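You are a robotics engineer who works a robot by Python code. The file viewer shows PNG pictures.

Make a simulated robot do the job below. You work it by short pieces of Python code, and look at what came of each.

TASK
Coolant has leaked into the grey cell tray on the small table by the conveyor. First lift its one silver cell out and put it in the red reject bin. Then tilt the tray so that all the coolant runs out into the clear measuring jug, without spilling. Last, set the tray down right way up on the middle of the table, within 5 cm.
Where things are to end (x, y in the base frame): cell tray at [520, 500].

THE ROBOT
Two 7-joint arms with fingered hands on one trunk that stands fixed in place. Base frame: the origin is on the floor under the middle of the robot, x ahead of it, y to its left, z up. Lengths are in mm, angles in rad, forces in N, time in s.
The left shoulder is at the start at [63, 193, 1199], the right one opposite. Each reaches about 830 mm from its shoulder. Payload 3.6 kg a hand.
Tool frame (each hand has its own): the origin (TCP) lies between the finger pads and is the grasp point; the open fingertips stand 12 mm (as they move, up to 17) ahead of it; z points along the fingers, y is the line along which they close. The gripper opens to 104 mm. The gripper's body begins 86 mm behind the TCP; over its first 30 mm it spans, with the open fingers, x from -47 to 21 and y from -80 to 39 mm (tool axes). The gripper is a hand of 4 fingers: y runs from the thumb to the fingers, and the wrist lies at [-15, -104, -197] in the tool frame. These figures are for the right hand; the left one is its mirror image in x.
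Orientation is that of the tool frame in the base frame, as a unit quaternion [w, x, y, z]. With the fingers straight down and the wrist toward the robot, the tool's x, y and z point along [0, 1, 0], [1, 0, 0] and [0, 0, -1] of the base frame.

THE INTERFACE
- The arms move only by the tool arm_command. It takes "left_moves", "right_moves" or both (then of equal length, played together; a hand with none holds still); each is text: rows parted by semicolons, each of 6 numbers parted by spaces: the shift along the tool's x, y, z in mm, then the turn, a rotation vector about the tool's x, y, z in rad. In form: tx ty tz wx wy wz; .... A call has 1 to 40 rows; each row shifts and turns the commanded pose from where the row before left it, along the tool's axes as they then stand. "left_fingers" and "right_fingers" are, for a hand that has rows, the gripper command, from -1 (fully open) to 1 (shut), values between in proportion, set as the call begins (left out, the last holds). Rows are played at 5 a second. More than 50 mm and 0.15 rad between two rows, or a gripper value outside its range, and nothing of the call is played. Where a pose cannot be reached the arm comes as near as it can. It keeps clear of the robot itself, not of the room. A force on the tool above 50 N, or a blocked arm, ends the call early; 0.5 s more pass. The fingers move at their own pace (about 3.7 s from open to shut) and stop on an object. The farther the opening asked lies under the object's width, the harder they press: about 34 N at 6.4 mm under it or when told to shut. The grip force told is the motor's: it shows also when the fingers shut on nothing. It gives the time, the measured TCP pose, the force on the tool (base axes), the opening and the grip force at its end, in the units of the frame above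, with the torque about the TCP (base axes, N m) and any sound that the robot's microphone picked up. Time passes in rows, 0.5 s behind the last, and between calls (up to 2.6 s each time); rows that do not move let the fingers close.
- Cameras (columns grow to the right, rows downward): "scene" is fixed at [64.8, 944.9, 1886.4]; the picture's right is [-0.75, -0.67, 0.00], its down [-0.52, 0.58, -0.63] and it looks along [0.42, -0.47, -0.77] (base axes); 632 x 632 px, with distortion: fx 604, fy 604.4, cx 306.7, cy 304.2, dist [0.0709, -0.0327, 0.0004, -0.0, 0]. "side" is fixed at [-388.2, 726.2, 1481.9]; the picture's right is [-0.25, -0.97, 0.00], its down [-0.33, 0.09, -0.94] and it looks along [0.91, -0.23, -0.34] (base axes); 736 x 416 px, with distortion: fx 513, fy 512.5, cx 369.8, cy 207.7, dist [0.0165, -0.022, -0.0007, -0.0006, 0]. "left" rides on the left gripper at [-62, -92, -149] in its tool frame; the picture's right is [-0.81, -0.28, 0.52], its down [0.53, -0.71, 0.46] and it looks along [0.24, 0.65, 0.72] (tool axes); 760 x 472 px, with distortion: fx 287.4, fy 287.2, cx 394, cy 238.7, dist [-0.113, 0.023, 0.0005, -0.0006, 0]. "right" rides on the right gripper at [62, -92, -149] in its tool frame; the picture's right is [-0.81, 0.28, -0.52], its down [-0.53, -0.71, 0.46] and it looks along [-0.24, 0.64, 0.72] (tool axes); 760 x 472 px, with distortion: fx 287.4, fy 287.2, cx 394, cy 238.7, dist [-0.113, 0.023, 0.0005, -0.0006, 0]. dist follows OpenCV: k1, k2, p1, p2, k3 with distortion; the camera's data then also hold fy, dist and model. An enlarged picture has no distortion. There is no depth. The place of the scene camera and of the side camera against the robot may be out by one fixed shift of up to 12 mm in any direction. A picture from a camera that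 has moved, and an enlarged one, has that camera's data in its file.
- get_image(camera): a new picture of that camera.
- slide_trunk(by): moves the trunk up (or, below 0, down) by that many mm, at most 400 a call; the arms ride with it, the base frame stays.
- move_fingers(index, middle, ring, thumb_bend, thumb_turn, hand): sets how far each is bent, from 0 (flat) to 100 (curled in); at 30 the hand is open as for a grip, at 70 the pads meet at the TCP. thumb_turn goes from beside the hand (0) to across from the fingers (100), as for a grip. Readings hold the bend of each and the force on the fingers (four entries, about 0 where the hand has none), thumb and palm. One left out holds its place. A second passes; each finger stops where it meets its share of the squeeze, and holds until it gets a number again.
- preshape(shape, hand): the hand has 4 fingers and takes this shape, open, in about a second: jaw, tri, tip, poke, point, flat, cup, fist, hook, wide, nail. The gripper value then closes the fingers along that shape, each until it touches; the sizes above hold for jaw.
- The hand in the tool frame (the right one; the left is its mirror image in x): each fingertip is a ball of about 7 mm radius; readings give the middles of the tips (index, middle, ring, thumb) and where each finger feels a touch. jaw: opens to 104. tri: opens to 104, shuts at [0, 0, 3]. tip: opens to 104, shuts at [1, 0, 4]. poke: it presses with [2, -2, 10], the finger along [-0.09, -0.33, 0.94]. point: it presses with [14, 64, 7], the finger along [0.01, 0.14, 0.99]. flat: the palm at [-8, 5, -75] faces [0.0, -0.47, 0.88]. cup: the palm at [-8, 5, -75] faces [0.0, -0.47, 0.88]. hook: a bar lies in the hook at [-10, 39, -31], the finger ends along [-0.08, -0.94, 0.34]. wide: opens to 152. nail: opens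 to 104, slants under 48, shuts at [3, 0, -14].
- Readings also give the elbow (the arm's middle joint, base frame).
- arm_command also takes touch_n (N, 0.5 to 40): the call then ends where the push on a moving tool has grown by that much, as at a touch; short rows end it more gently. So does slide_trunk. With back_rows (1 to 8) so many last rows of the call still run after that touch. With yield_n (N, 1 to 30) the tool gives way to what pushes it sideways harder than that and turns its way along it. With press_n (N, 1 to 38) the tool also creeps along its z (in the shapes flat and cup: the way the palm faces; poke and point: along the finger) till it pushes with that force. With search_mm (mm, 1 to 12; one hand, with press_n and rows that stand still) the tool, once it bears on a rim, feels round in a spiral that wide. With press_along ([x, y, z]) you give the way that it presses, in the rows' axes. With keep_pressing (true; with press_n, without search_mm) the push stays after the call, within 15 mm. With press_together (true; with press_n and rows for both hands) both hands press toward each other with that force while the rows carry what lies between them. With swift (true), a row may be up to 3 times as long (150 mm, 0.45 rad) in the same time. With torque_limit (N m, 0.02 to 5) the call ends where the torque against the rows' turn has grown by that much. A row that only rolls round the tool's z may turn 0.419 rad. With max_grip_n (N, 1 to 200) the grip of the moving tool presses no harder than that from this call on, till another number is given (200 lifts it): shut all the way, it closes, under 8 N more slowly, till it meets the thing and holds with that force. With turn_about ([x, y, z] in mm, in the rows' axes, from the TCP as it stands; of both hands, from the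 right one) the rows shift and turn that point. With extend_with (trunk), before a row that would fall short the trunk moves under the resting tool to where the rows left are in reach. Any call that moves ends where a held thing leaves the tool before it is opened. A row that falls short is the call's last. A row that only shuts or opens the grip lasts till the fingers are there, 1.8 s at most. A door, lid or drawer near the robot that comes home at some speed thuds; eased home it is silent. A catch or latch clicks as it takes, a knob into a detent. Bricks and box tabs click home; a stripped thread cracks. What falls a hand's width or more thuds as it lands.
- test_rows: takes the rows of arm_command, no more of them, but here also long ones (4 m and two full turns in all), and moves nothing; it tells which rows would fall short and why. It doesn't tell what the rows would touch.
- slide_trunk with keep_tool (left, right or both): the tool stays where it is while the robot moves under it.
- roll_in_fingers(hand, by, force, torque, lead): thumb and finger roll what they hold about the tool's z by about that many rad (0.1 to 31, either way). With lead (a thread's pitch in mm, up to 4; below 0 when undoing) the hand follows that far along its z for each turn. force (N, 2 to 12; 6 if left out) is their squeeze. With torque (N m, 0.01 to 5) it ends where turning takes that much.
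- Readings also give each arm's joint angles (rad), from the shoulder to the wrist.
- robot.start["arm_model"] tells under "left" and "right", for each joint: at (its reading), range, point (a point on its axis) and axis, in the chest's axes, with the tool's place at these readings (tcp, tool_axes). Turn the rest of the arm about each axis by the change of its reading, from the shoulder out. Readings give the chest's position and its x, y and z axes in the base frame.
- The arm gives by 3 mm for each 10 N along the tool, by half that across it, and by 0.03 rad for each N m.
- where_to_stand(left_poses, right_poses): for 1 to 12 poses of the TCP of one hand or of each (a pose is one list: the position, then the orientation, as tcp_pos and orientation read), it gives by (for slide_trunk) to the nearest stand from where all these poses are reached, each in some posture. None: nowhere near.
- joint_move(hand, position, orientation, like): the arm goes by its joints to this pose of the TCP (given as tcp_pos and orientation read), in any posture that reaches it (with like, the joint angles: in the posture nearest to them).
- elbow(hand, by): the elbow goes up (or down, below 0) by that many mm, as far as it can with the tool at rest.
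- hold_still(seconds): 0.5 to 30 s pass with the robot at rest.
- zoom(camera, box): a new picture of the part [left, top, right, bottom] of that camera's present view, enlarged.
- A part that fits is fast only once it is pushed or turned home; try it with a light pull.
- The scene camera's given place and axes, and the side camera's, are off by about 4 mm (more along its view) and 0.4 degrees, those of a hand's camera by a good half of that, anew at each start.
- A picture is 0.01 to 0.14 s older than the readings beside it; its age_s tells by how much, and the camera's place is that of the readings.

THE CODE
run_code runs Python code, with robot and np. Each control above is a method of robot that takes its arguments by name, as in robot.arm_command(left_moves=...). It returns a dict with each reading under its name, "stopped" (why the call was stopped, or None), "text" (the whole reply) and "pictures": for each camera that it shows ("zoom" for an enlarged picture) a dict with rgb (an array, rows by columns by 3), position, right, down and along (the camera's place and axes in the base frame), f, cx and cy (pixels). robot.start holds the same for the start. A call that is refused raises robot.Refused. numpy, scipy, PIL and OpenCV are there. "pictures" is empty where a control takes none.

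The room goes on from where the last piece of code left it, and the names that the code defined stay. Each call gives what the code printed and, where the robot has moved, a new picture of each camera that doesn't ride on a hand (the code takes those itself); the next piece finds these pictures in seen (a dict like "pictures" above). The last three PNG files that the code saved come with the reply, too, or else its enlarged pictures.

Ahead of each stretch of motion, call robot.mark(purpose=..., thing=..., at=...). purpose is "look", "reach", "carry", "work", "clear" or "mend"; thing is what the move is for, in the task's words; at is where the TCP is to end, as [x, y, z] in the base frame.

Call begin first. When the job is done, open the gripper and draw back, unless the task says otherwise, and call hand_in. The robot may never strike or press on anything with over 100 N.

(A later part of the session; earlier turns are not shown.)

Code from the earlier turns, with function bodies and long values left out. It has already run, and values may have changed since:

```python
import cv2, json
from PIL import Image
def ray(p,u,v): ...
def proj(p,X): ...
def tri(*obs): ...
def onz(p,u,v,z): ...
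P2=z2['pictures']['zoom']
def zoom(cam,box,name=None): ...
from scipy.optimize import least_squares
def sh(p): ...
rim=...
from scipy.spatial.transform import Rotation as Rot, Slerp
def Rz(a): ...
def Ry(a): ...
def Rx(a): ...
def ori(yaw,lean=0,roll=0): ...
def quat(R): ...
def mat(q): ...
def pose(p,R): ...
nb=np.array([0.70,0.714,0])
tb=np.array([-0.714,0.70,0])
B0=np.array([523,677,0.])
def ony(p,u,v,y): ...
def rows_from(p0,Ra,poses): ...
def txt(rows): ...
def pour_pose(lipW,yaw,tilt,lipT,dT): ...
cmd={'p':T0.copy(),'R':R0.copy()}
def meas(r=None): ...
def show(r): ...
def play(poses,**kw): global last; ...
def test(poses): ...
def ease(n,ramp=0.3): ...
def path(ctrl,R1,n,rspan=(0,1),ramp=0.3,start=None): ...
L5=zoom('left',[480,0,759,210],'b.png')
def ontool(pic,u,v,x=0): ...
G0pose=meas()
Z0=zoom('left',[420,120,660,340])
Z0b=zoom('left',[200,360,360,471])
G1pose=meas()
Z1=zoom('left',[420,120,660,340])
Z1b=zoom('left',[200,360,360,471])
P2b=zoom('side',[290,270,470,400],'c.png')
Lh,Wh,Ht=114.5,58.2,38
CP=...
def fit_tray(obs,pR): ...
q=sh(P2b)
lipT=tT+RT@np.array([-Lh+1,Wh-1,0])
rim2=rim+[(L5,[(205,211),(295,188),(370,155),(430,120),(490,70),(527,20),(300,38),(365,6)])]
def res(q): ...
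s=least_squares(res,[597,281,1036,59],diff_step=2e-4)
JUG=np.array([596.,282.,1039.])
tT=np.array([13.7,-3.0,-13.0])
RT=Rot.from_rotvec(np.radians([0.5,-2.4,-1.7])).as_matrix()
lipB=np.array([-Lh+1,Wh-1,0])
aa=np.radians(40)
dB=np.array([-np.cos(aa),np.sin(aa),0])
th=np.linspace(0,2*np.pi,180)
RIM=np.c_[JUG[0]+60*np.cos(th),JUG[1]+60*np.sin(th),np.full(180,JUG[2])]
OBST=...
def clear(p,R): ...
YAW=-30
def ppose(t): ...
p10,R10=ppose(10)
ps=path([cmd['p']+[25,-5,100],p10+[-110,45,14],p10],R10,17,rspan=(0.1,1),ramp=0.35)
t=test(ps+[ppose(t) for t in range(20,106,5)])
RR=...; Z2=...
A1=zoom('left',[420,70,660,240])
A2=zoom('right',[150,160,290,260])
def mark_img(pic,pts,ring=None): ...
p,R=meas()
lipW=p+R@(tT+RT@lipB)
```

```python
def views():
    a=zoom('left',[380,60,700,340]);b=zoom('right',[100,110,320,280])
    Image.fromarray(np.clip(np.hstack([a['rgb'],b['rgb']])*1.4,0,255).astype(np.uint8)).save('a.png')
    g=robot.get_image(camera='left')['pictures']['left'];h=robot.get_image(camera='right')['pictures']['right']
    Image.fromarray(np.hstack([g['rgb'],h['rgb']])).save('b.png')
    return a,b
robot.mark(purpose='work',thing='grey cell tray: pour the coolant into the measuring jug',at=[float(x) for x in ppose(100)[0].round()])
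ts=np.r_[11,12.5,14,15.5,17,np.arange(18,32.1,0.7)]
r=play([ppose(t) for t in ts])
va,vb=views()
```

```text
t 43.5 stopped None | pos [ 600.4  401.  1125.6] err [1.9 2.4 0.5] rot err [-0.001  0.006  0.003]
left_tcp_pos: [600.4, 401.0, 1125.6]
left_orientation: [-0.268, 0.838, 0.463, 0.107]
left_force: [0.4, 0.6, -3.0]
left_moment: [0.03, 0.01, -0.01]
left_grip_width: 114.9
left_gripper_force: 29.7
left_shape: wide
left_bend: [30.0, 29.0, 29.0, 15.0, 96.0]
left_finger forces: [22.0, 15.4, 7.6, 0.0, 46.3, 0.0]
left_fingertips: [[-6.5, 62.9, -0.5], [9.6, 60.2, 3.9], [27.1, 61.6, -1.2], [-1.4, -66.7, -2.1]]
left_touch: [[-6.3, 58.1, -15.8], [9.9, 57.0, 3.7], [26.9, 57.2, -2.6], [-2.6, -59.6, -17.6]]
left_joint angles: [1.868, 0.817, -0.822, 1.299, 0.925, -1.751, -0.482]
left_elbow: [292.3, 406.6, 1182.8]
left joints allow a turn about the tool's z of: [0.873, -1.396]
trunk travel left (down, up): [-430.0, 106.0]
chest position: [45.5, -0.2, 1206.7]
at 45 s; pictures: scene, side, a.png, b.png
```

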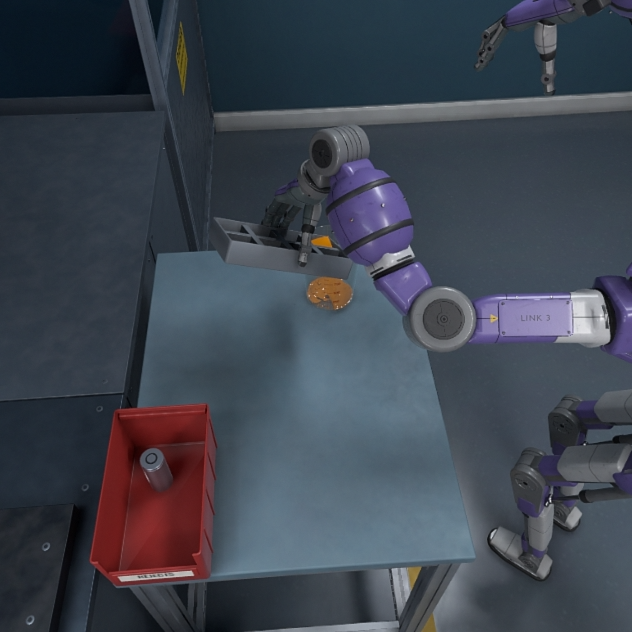

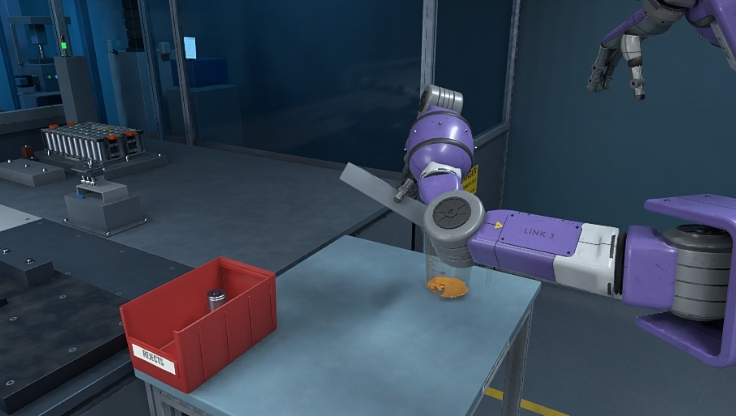

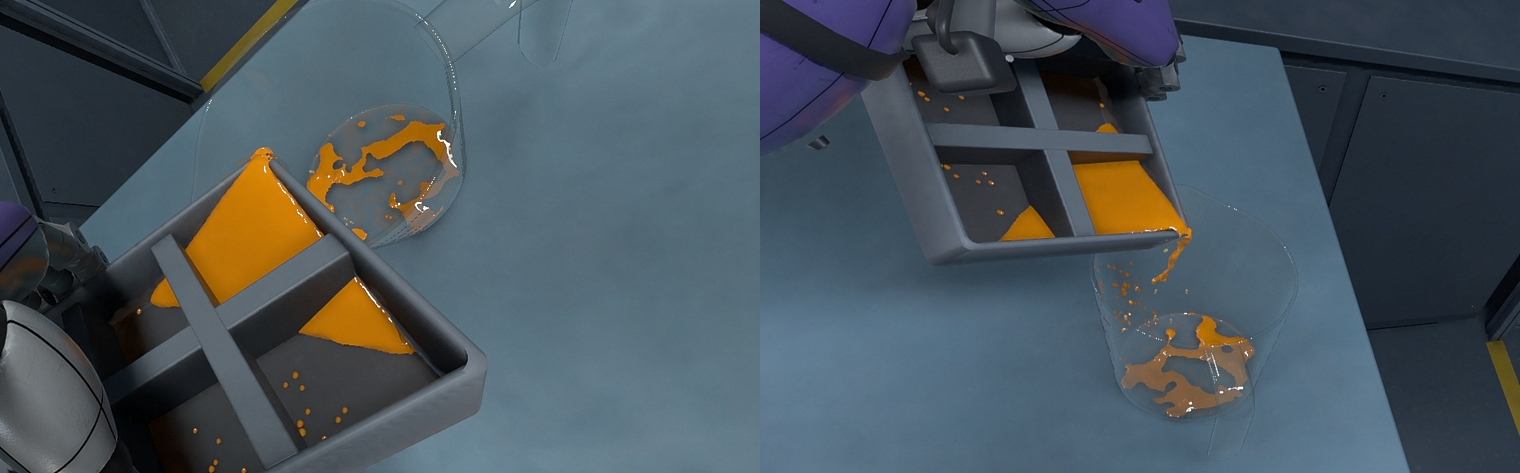

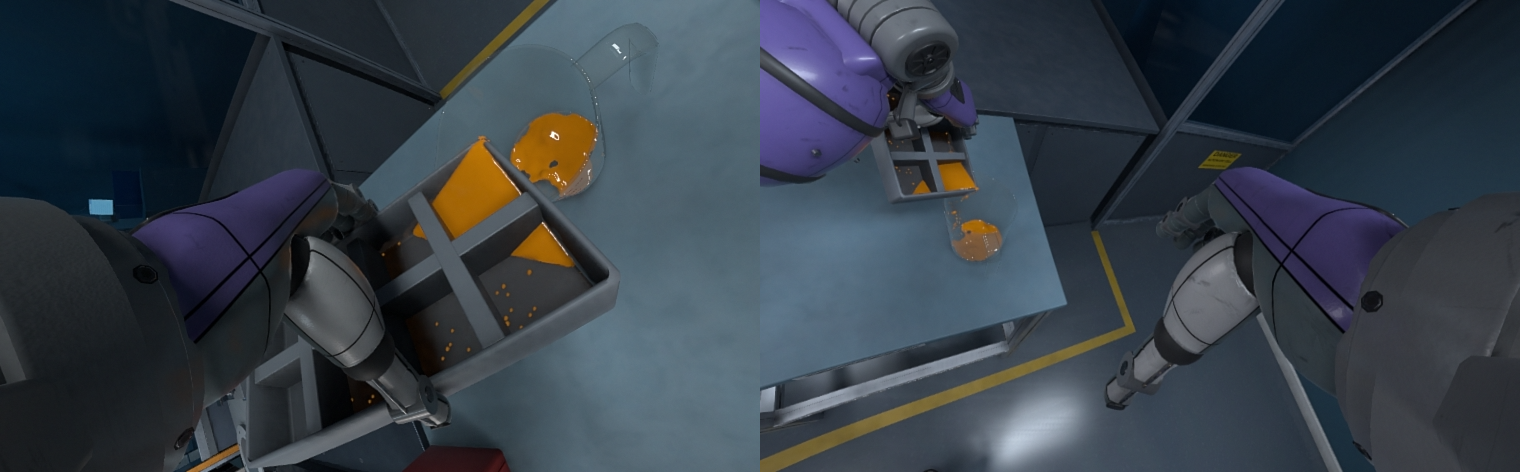

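```python
def ppose2(t):
    Rl=ori(YAW);d=Rl@dB;Rw=Rot.from_rotvec(np.cross([0,0,1.],d)*np.radians(t)).as_matrix()@Rl
    R=Rw@RT.T
    lip=JUG+d*np.interp(t,[32,35,45,80,100],[-12.4,12,20,20,14])+[0,0,np.interp(t,[32,35,45,60,75,90,100],[38.3,39,37,33,27,22,20])]
    return lip-R@(tT+RT@lipB),R
print([(t,round(clear(*ppose2(t)))) for t in [32,33,34,35,40,45,50,60,70,80,90,100]])
ts=np.r_[32.3,32.8,33.5,34.2,35,35.8,36.6,np.arange(37.5,46,1.0),np.arange(46.7,55,1.3),np.arange(56,66,1.6)]
t=test([ppose2(t) for t in np.r_[ts[::2],70,75,80,85,90,95,100]]);print(t,len(ts),ts[-1])
if t.startswith('every') and min(clear(*ppose2(t)) for t in ts)>14:
    r=play([ppose2(t) for t in ts])
    va,vb=views()
```

```text
[(32, 17), (33, 20), (34, 23), (35, 26), (40, 30), (45, 33), (50, 36), (60, 40), (70, 43), (80, 45), (90, 43), (100, 43)]
every row is in reach
left fingertips at the last pose, as now bent (base frame): [[664.0, 282.0, 1126.0], [673.0, 285.0, 1140.0], [686.0, 280.0, 1150.0], [574.0, 250.0, 1214.0]] 30 65.60000000000001
t 53.9 stopped None | pos [ 613.5  326.3 1165.4] err [ 1.8  2.4 -0.6] rot err [-0.004  0.004  0.013]
left_tcp_pos: [613.5, 326.3, 1165.4]
left_orientation: [-0.518, 0.731, 0.402, 0.189]
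left_force: [0.5, 0.0, -1.0]
left_moment: [-0.02, 0.01, 0.02]
left_grip_width: 114.9
left_gripper_force: 29.9
left_shape: wide
left_bend: [30.0, 29.0, 29.0, 15.0, 96.0]
left_finger forces: [22.3, 15.6, 7.6, 0.0, 46.1, 0.1]
left_fingertips: [[-6.5, 62.9, -0.5], [9.6, 60.2, 3.9], [27.1, 61.6, -1.2], [-1.4, -66.7, -2.1]]
left_touch: [[-5.7, 58.6, -16.6], [10.6, 57.8, 3.9], [27.6, 56.6, -2.4], [-2.9, -59.7, -18.4]]
left_joint angles: [2.026, 0.518, -1.187, 1.269, 0.56, -1.976, -0.49]
left_elbow: [347.7, 324.5, 1213.5]
left joints allow a turn about the tool's z of: [0.698, -0.873]
trunk travel left (down, up): [-430.0, 106.0]
chest position: [44.9, -0.7, 1208.2]
at 55 s; pictures: scene, side, a.png, b.png
```

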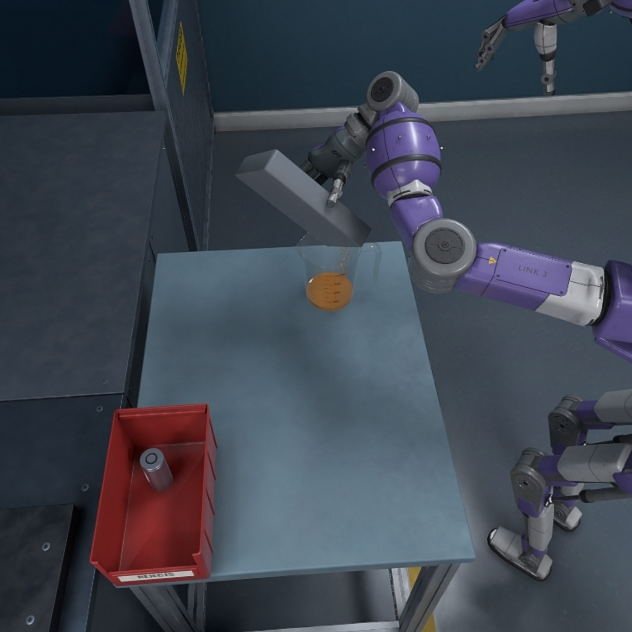

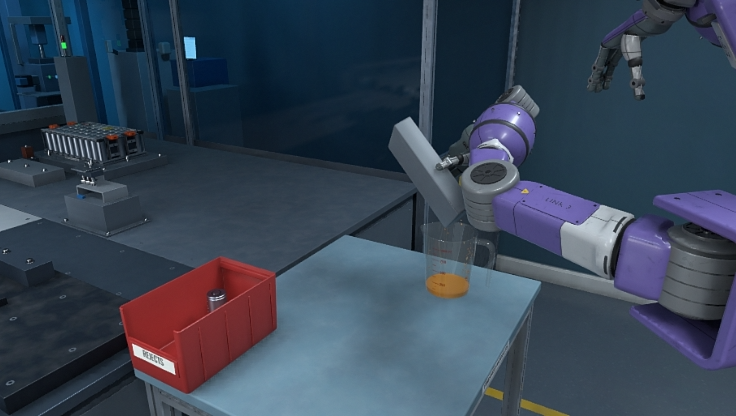

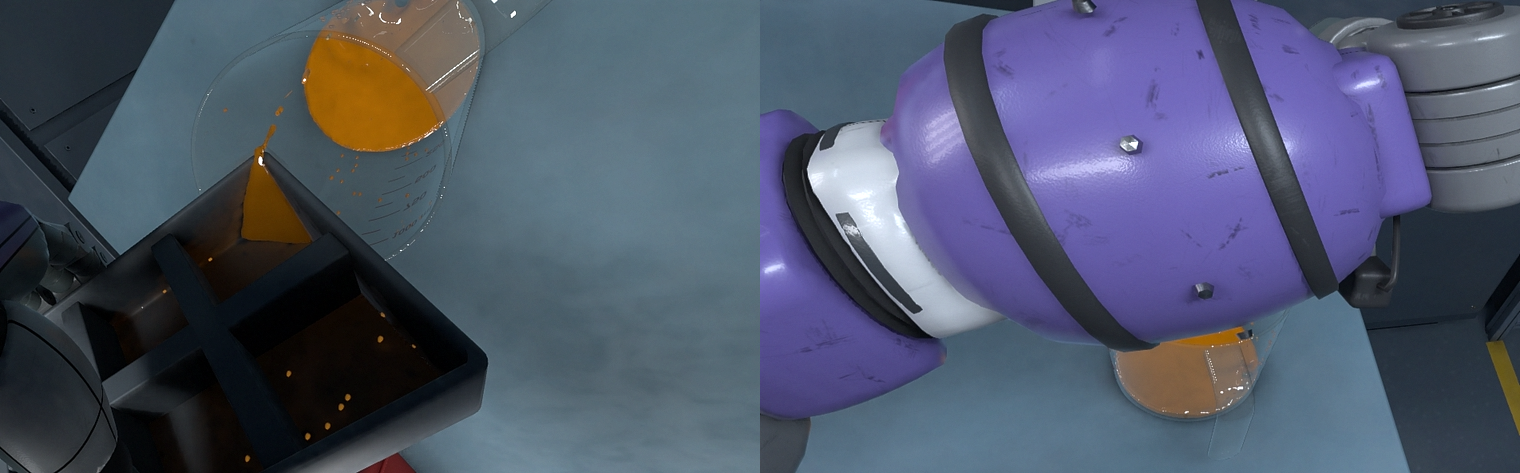

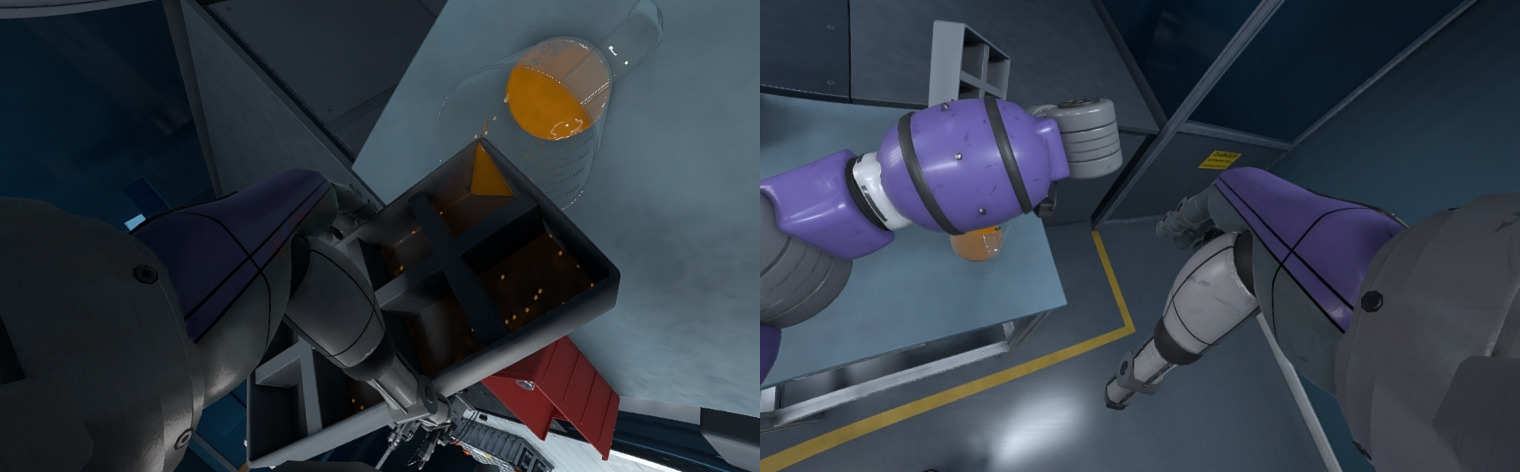

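```python
def ppose3(t):
    Rl=ori(np.interp(t,[65.6,102,120],[-30,-44,-50]));d=Rl@dB;Rw=Rot.from_rotvec(np.cross([0,0,1.],d)*np.radians(t)).as_matrix()@Rl
    R=Rw@RT.T
    lip=JUG+d*np.interp(t,[65.6,80,102,120],[20,10,0,-6])+[0,0,np.interp(t,[65.6,80,102],[30.8,18,10])]
    return lip-R@(tT+RT@lipB),R
ts=65.6+(103-65.6)*ease(22,0.2)
ps=[ppose3(t) for t in ts]
t=test(ps);print(t,[round(clear(*q)) for q in ps])
if t.startswith('every') and min(clear(*q) for q in ps)>14:
    r=play(ps+[ps[-1]]*10)
    va,vb=views()
    a=zoom('left',[230,120,640,471]);Image.fromarray((255*(a['rgb']/255.)**0.5).astype(np.uint8)).save('c.png')
```

```text
every row is in reach
left fingertips at the last pose, as now bent (base frame): [[662.0, 276.0, 1116.0], [672.0, 276.0, 1130.0], [683.0, 267.0, 1140.0], [567.0, 262.0, 1203.0]] [41, 41, 40, 39, 39, 38, 37, 35, 34, 33, 32, 31, 30, 30, 29, 28, 28, 28, 27, 27, 27, 27]
t 62.8 stopped None | pos [ 618.2  269.1 1162.4] err [0.4 0.4 1.4] rot err [-0.009 -0.001  0.004]
left_tcp_pos: [618.2, 269.1, 1162.4]
left_orientation: [0.702, -0.575, -0.22, -0.358]
left_force: [0.4, -0.1, -1.8]
left_mean force: [-0.17, 0.01, -1.75]
left_moment: [-0.02, 0.02, 0.01]
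left_grip_width: 114.9
left_gripper_force: 30.0
left_shape: wide
left_bend: [30.0, 29.0, 29.0, 15.0, 96.0]
left_finger forces: [22.5, 15.5, 7.5, 0.0, 46.3, 0.0]
left_fingertips: [[-6.5, 62.9, -0.5], [9.6, 60.2, 3.9], [27.1, 61.6, -1.2], [-1.4, -66.7, -2.1]]
left_touch: [[-6.7, 57.7, -17.1], [9.6, 57.5, 4.3], [27.0, 57.4, -2.9], [-3.2, -60.4, -17.4]]
left_joint angles: [2.042, 0.442, -1.628, 1.482, 0.271, -2.011, -0.6]
left_elbow: [359.0, 298.8, 1206.6]
left joints allow a turn about the tool's z of: [1.222, -2.618]
trunk travel left (down, up): [-430.0, 106.0]
chest position: [45.5, -0.1, 1206.4]
at 63 s; pictures: scene, side, a.png, b.png, c.png
```

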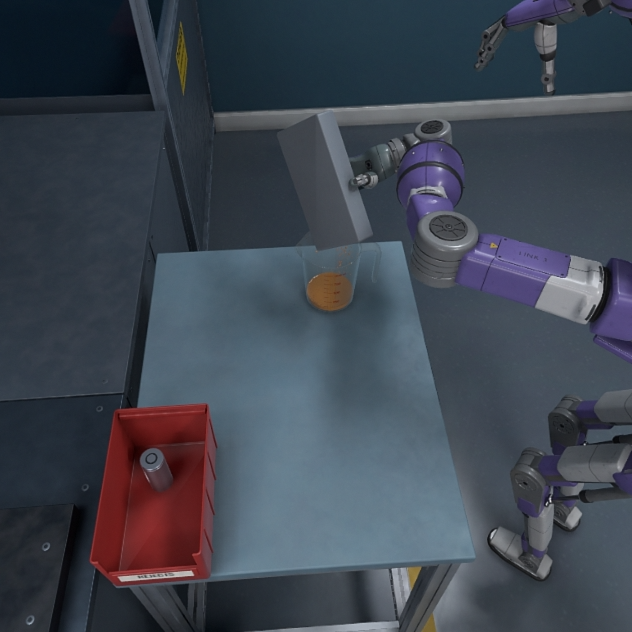

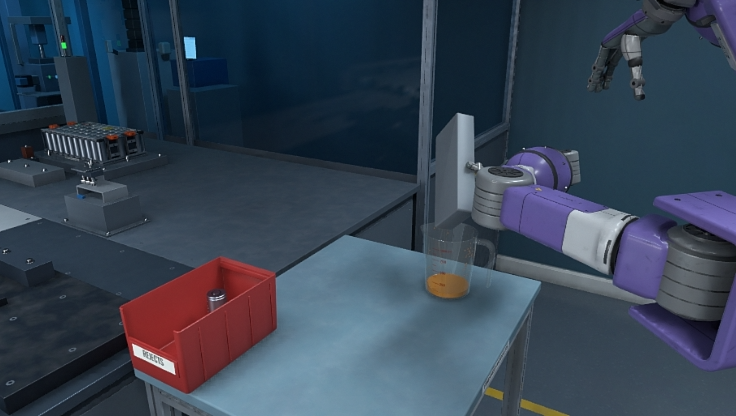

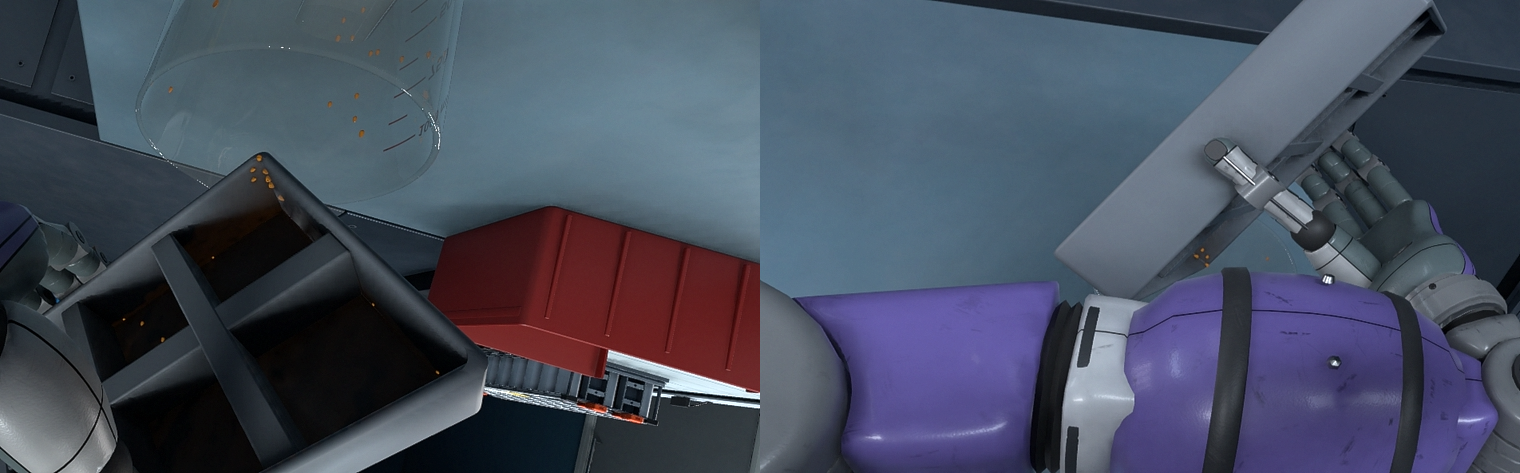

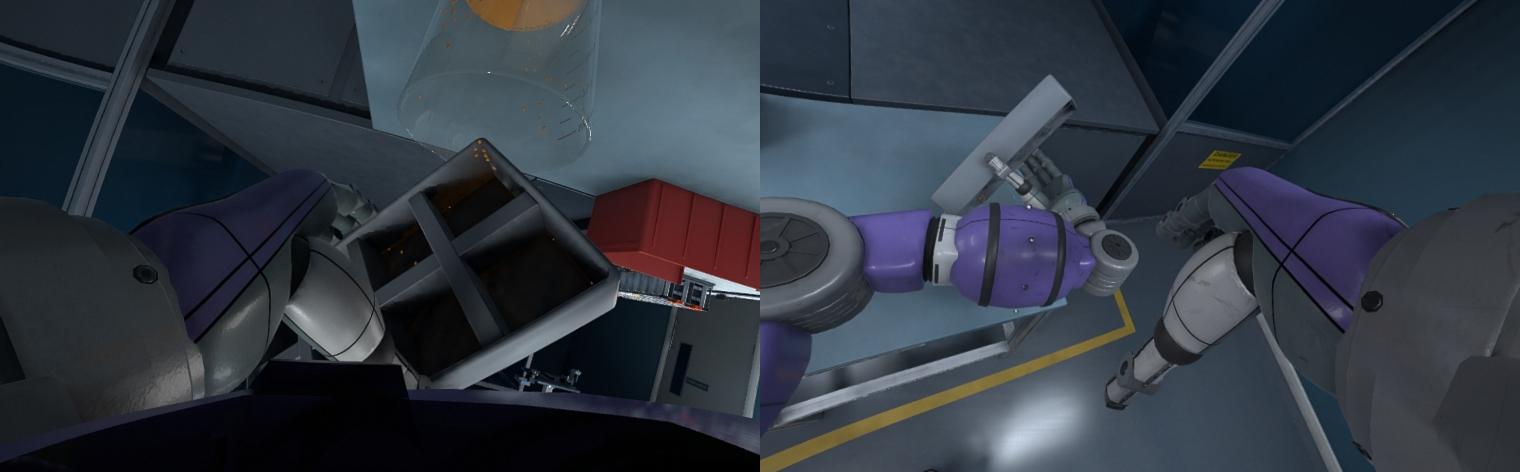

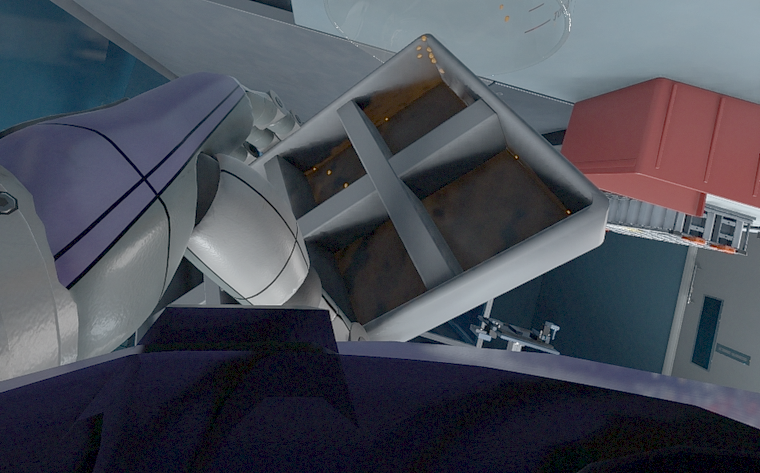

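```python
last=robot.hold_still(seconds=5);show(last)
a=zoom('left',[320,120,630,390]);Image.fromarray((255*(a['rgb']/255.)**0.5).astype(np.uint8)).save('c.png')
zoom('side',[400,200,510,310],'b.png');zoom('scene',[270,210,400,340],'a.png')
```

```text
t 67.8 stopped None | pos [ 618.2  269.1 1162.4] err [0.4 0.4 1.4] rot err [-0.009 -0.001  0.004]
left_tcp_pos: [618.2, 269.1, 1162.4]
left_orientation: [0.702, -0.575, -0.22, -0.358]
left_force: [-1.2, -0.7, -2.0]
left_mean force: [-0.06, -0.05, -1.9]
left_moment: [-0.03, 0.06, 0.0]
left_grip_width: 114.9
left_gripper_force: 30.1
left_shape: wide
left_bend: [30.0, 29.0, 29.0, 15.0, 96.0]
left_finger forces: [22.4, 15.7, 7.5, 0.0, 46.3, 0.1]
left_fingertips: [[-6.5, 62.9, -0.5], [9.6, 60.2, 3.9], [27.1, 61.6, -1.2], [-1.4, -66.7, -2.1]]
left_touch: [[-7.0, 58.6, -17.2], [10.3, 56.9, 4.4], [26.5, 56.7, -3.7], [-3.2, -59.2, -18.0]]
left_joint angles: [2.042, 0.442, -1.628, 1.482, 0.271, -2.011, -0.6]
left_elbow: [359.0, 298.8, 1206.6]
trunk travel left (down, up): [-430.0, 106.0]
chest position: [45.5, -0.1, 1206.4]
at 68 s; pictures: scene, side, c.png, b.png, a.png
```

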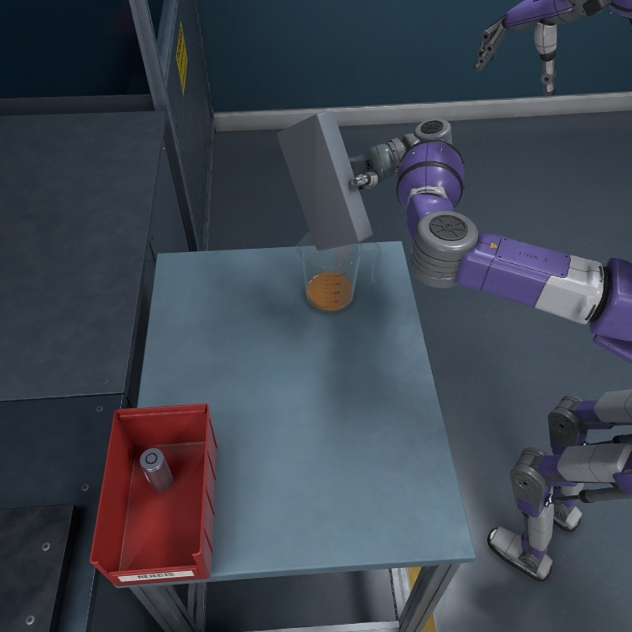

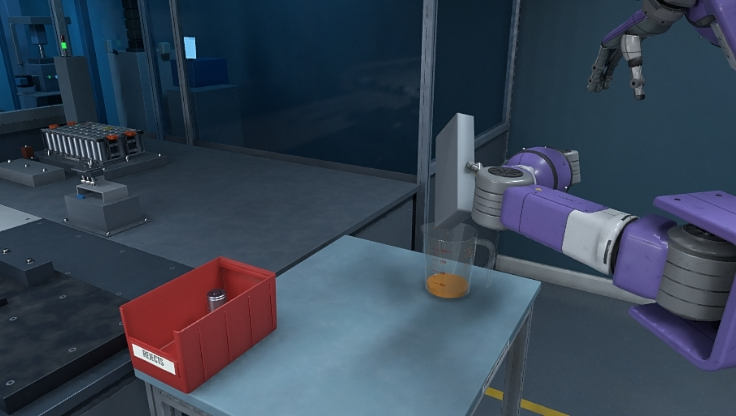

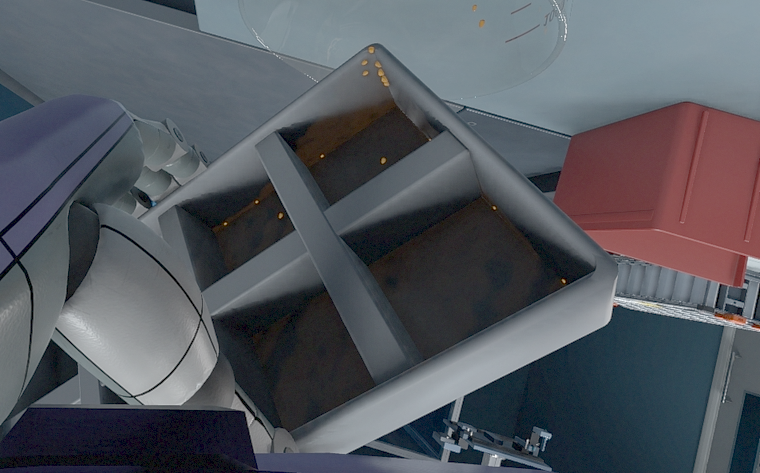

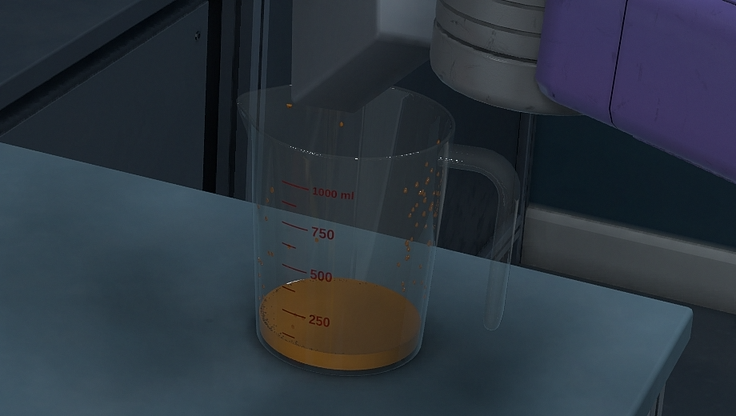

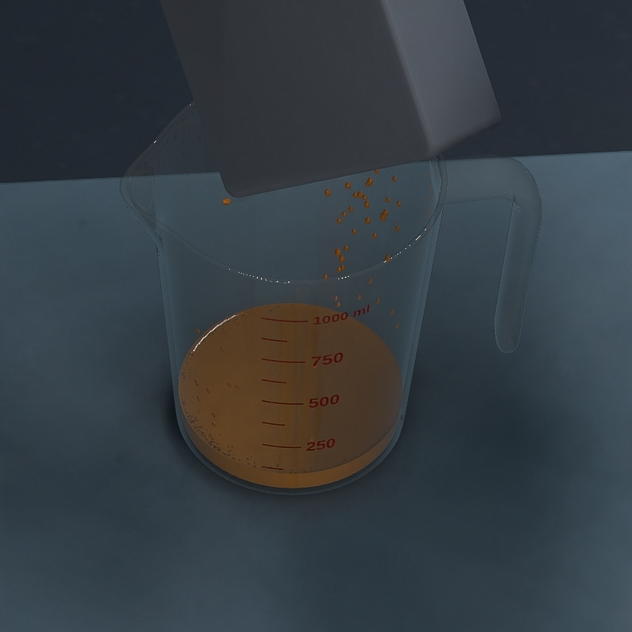

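```python
def tray_pose(z,yaw=-10):
    R=ori(yaw)@RT.T
    return np.array([520,500,z])-R@tT,R
pe,Re=tray_pose(935.3+18)
lipT=tT+RT@lipB
l0=cmd['p']+cmd['R']@lipT;l1=pe+Re@lipT
n=36;u=np.arange(1,n+1)/n
sm=lambda x:(lambda y:y*y*(3-2*y))(np.clip(x,0,1))
from scipy.interpolate import PchipInterpolator as PC
zf=PC([0,0.05,0.2,0.35,0.5,0.6,0.8,0.95,1],[l0[2],l0[2]+2,1068,1090,1098,1090,1020,l1[2]+4,l1[2]])
ps=[]
for s in u:
    t=103*(1-sm(s/0.62));yaw=-44.33+34.33*sm((s-0.05)/0.8)
    Rl=ori(yaw);d=Rl@dB;R=Rot.from_rotvec(np.cross([0,0,1.],d)*np.radians(t)).as_matrix()@Rl@RT.T
    lip=l0+(l1-l0)*sm((s-0.3)/0.45);lip[2]=zf(s)
    ps.append((lip-R@lipT,R))
rr=np.array(rows_from(cmd['p'],cmd['R'],ps));print(np.linalg.norm(rr[:,:3],axis=1).round(),np.linalg.norm(rr[:,3:],axis=1).max())
t=test(ps);cl=[round(clear(*q)) for q in ps];print(t,cl)
if t.startswith('every') and min(cl)>=18:
    robot.mark(purpose='carry',thing='grey cell tray',at=[float(x) for x in tray_pose(935.3)[0].round()])
    r=play(ps)
    Z3=zoom('left',[420,120,660,340]);Z3b=zoom('left',[200,360,360,471])
    RR=zoom('right',[0,110,200,250]);SS=zoom('side',[270,240,450,370])
    Image.fromarray(np.vstack([np.hstack([Z3['rgb'],Z3b['rgb']]),np.hstack([RR['rgb'],cv2.copyMakeBorder(SS['rgb'],0,RR['rgb'].shape[0]-416,0,760-736,0)])])).save('b.png')
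    SC=zoom('scene',[190,280,360,450],'c.png')
```

```text
[ 2.  4.  6.  8.  9. 10. 11. 12. 12. 12. 12. 13. 15. 16. 16. 16. 15. 15.
 14. 13. 12. 11. 11. 11. 12. 12. 12. 12. 11. 13. 14. 14. 12.  7.  3.  2.] 0.12379355200679941
every row is in reach
left fingertips at the last pose, as now bent (base frame): [[581.0, 468.0, 941.0], [583.0, 484.0, 936.0], [587.0, 501.0, 942.0], [455.0, 498.0, 941.0]] [27, 27, 28, 28, 28, 29, 29, 30, 32, 35, 37, 37, 34, 32, 29, 27, 25, 23, 21, 18, 18, 21, 26, 32, 37, 40, 41, 43, 46, 53, 63, 73, 81, 86, 88, 89]
t 75.5 stopped None | pos [520.6 487.7 938.2] err [ 0.2  1.2 -1.6] rot err [-0.002 -0.002  0.007]
left_tcp_pos: [520.6, 487.7, 938.2]
left_orientation: [-0.009, 0.773, 0.634, 0.019]
left_force: [-0.8, -0.4, -2.7]
left_moment: [-0.01, 0.03, 0.03]
left_grip_width: 114.9
left_gripper_force: 29.9
left_shape: wide
left_bend: [30.0, 29.0, 29.0, 15.0, 96.0]
left_finger forces: [21.9, 15.4, 7.5, 0.0, 46.5, 0.0]
left_fingertips: [[-6.5, 62.9, -0.5], [9.6, 60.2, 3.9], [27.1, 61.6, -1.2], [-1.4, -66.7, -2.1]]
left_touch: [[-7.2, 57.9, -16.9], [10.0, 57.2, 3.0], [27.5, 57.5, -3.2], [-3.1, -60.8, -18.1]]
left_joint angles: [1.101, 1.377, -0.686, 1.48, 1.51, -0.883, -0.211]
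left_elbow: [130.8, 496.8, 1147.3]
left joints allow a turn about the tool's z of: [1.222, -2.967]
trunk travel left (down, up): [-430.0, 106.0]
chest position: [45.6, -0.1, 1206.0]
at 75 s; pictures: scene, side, b.png, c.png
```

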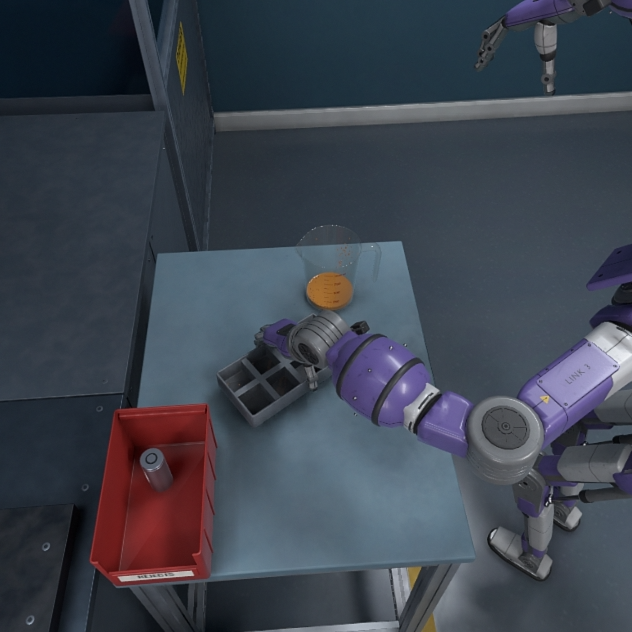

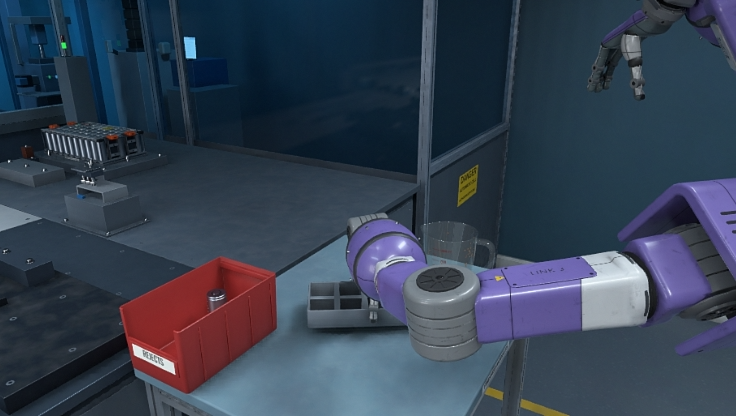

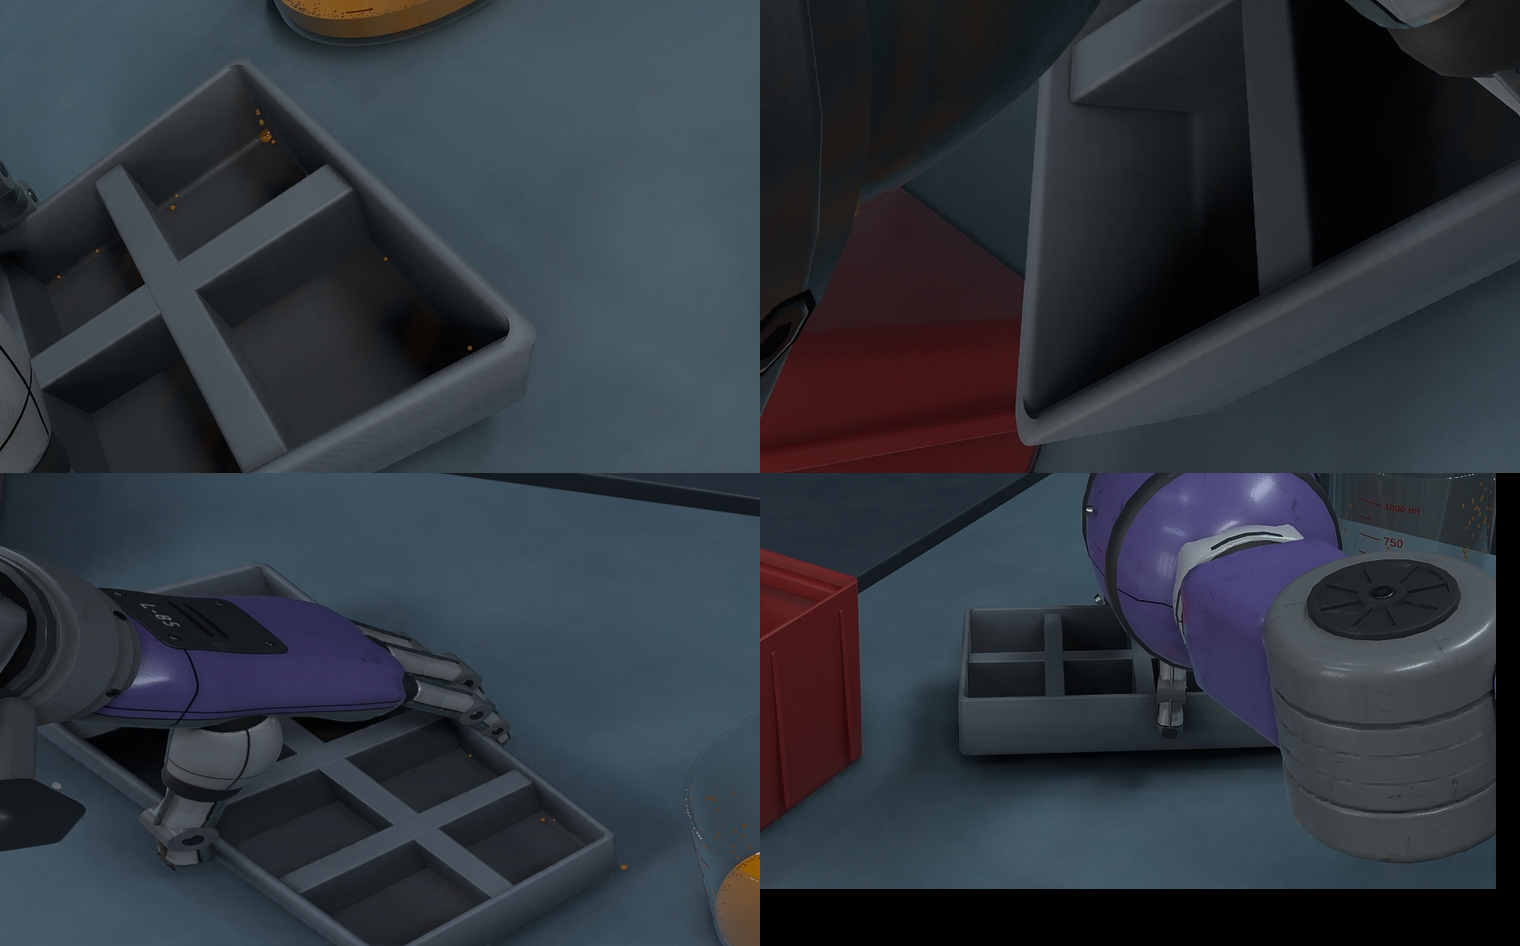

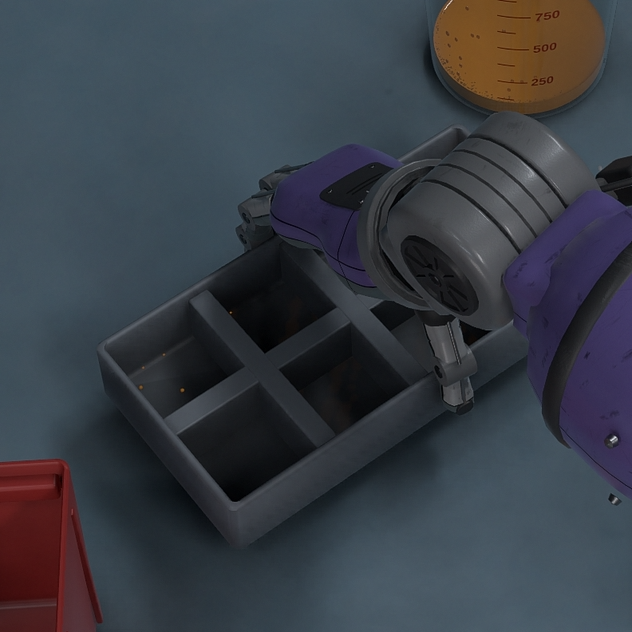

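```python
FRw=tri((Z3,241,59),(RR,613,361));FLw=tri((RR,262,91),(sh(SC),97,347),(sh(SS),205,134));NLw=tri((Z3b,267,445),(sh(SC),234,510),(sh(SS),200,227))
print(FRw,FLw,NLw)
ex=FLw[0]-FRw[0];ex/=np.linalg.norm(ex);ey=FLw[0]-NLw[0];ey/=np.linalg.norm(ey)
nz=np.cross(ey,ex);nz/=np.linalg.norm(nz);corr=np.cross(nz,[0,0,1.]);print(np.degrees(corr))
corr=np.clip(corr*0.7,-0.03,0.03)
Rf=Rot.from_rotvec(corr).as_matrix()@cmd['R']
ps=[(cmd['p']+[0,0,-3.5*(i+1)],Rot.from_rotvec(corr*min(1,(i+1)/2)).as_matrix()@cmd['R']) for i in range(8)]
r=play(ps,touch_n=3)
SS=zoom('side',[270,240,450,370],'a.png')
```

```text
(array([558.8, 377.7, 949.7]), [1.2, 1.2]) (array([597. , 602. , 950.9]), [1.0, 1.5, 2.0]) (array([481.2, 622.6, 954.4]), [2.3, 1.6, 2.3])
[-0.58350725 -1.6271476   0.        ]
t 77.2 stopped stopped in row 6 (left hand): the force on the tool changed by as much as was asked; the commanded pose now lies on the row's line, as far along as the tool got | pos [520.3 486.9 924. ] err [0. 0. 0.] rot err [0. 0. 0.]
left_tcp_pos: [520.3, 486.9, 924.0]
left_orientation: [0.0, 0.773, 0.634, 0.022]
left_force: [0.8, 0.1, -2.1]
left_moment: [-0.06, 0.05, -0.01]
left_grip_width: 114.9
left_gripper_force: 30.3
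left_shape: wide
left_bend: [30.0, 29.0, 29.0, 15.0, 96.0]
left_finger forces: [22.0, 15.4, 7.3, 0.0, 46.5, 0.0]
left_fingertips: [[-6.5, 62.9, -0.5], [9.6, 60.2, 3.9], [27.1, 61.6, -1.2], [-1.4, -66.7, -2.1]]
left_touch: [[-7.2, 58.0, -17.0], [10.5, 56.0, 3.6], [27.2, 57.0, -3.7], [-3.0, -59.9, -17.9]]
left_joint angles: [1.059, 1.377, -0.689, 1.473, 1.529, -0.822, -0.229]
left_elbow: [130.9, 493.3, 1148.8]
left joints allow a turn about the tool's z of: [1.222, -2.967]
trunk travel left (down, up): [-429.0, 107.0]
chest position: [45.5, -0.2, 1206.0]
stopped in row 6 (left hand): the force on the tool changed by as much as was asked; the commanded pose now lies on the row's line, as far along as the tool got
at 77 s; pictures: scene, side, a.png
```

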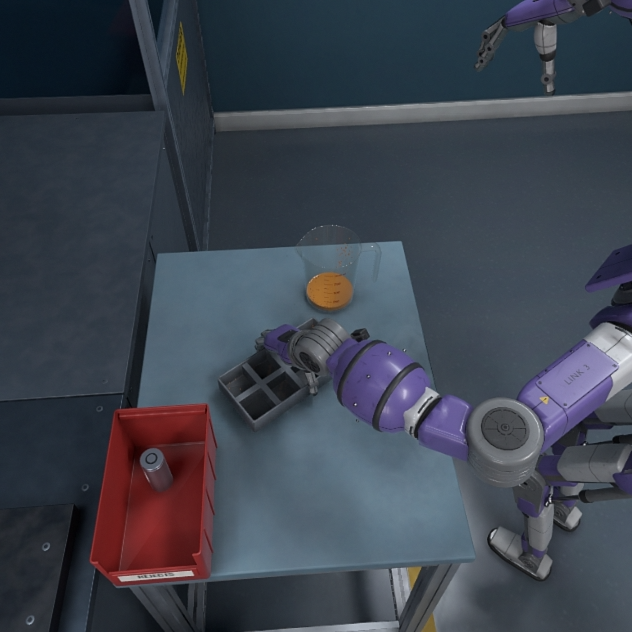

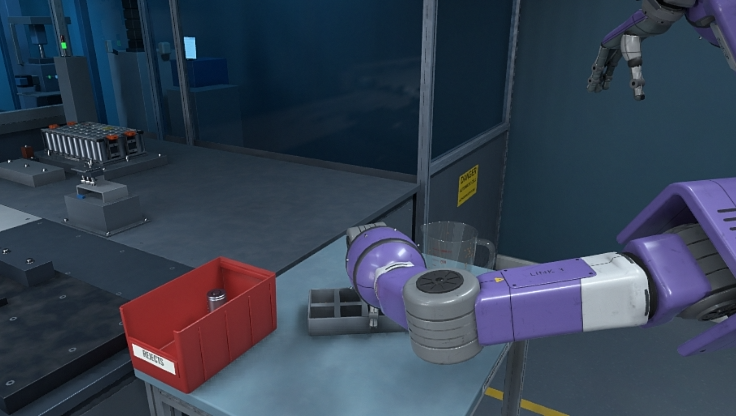

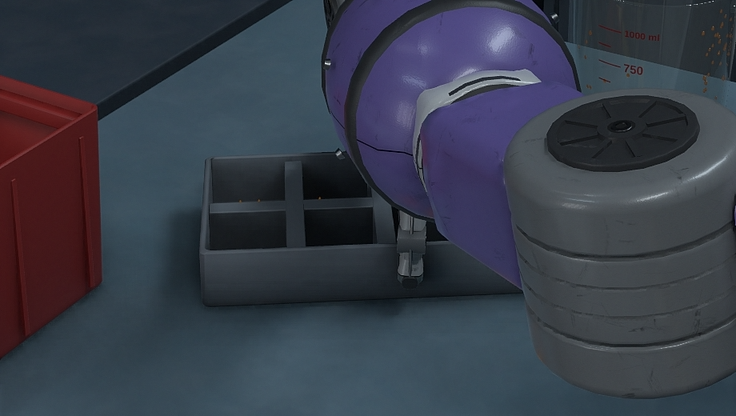

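```python
robot.mark(purpose='clear',thing='grey cell tray',at=[400,470,1130])
r=play([(cmd['p']+[0,0,-1],cmd['R'])]*4,left_fingers=-1)
if r['left_grip_width']>140 and max(r['left_finger forces'])<1.5:
    ps=path([cmd['p']+[0,0,120],[400,470,1130]],cmd['R'],10)
    t=test(ps);print(t)
    if t.startswith('every'): r=play(ps)
SS=zoom('side',[170,210,520,400],'a.png');SC=zoom('scene',[190,220,410,440],'b.png');RR=zoom('right',[0,120,280,290],'c.png')
```

```text
t 79.2 stopped None | pos [522.  486.8 921.9] err [ 1.7 -0.1 -1.1] rot err [ 0.003 -0.003  0.   ]
left_tcp_pos: [522.0, 486.8, 921.9]
left_orientation: [0.0, 0.773, 0.634, 0.024]
left_force: [-0.3, 0.1, 0.7]
left_mean force: [-0.21, 0.04, 0.08]
left_moment: [0.02, -0.01, -0.05]
left_grip_width: 151.8
left_gripper_force: 0.0
left_shape: wide
left_bend: [15.0, 16.0, 13.0, 0.0, 100.0]
left_finger forces: [0.0, 0.0, 0.0, 0.0, 0.1, 0.0]
left_fingertips: [[-6.4, 82.0, -14.6], [11.5, 83.4, -12.9], [28.3, 83.9, -17.8], [-1.1, -83.7, -15.5]]
left_joint angles: [1.056, 1.379, -0.691, 1.475, 1.527, -0.815, -0.229]
left_elbow: [130.9, 493.3, 1148.8]
left joints allow a turn about the tool's z of: [1.222, -2.967]
trunk travel left (down, up): [-429.0, 107.0]
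chest position: [45.5, -0.2, 1206.0]
every row is in reach
left fingertips at the last pose, as now bent (base frame): [[478.0, 447.0, 1146.0], [483.0, 463.0, 1146.0], [487.0, 480.0, 1150.0], [317.0, 486.0, 1142.0]]
t 81.6 stopped None | pos [ 398.5  469.4 1128.9] err [-1.5 -0.6 -1.1] rot err [ 0.003 -0.003 -0.   ]
left_tcp_pos: [398.5, 469.4, 1128.9]
left_orientation: [0.0, 0.773, 0.634, 0.024]
left_force: [-0.5, 0.0, -0.6]
left_moment: [-0.02, -0.02, 0.0]
left_grip_width: 151.8
left_gripper_force: 0.0
left_shape: wide
left_bend: [15.0, 16.0, 13.0, 0.0, 100.0]
left_finger forces: [0.0, 0.0, 0.0, 0.0, 0.0, 0.0]
left_fingertips: [[-6.4, 82.0, -14.6], [11.5, 83.4, -12.9], [28.3, 83.9, -17.8], [-1.1, -83.7, -15.5]]
left_joint angles: [1.302, 1.939, -0.675, 1.881, 1.923, -1.023, -0.152]
left_elbow: [5.6, 487.4, 1277.5]
left joints allow a turn about the tool's z of: [1.222, -3.491]
trunk travel left (down, up): [-429.0, 107.0]
chest position: [45.2, -0.2, 1206.7]
at 82 s; pictures: scene, side, a.png, b.png, c.png
```

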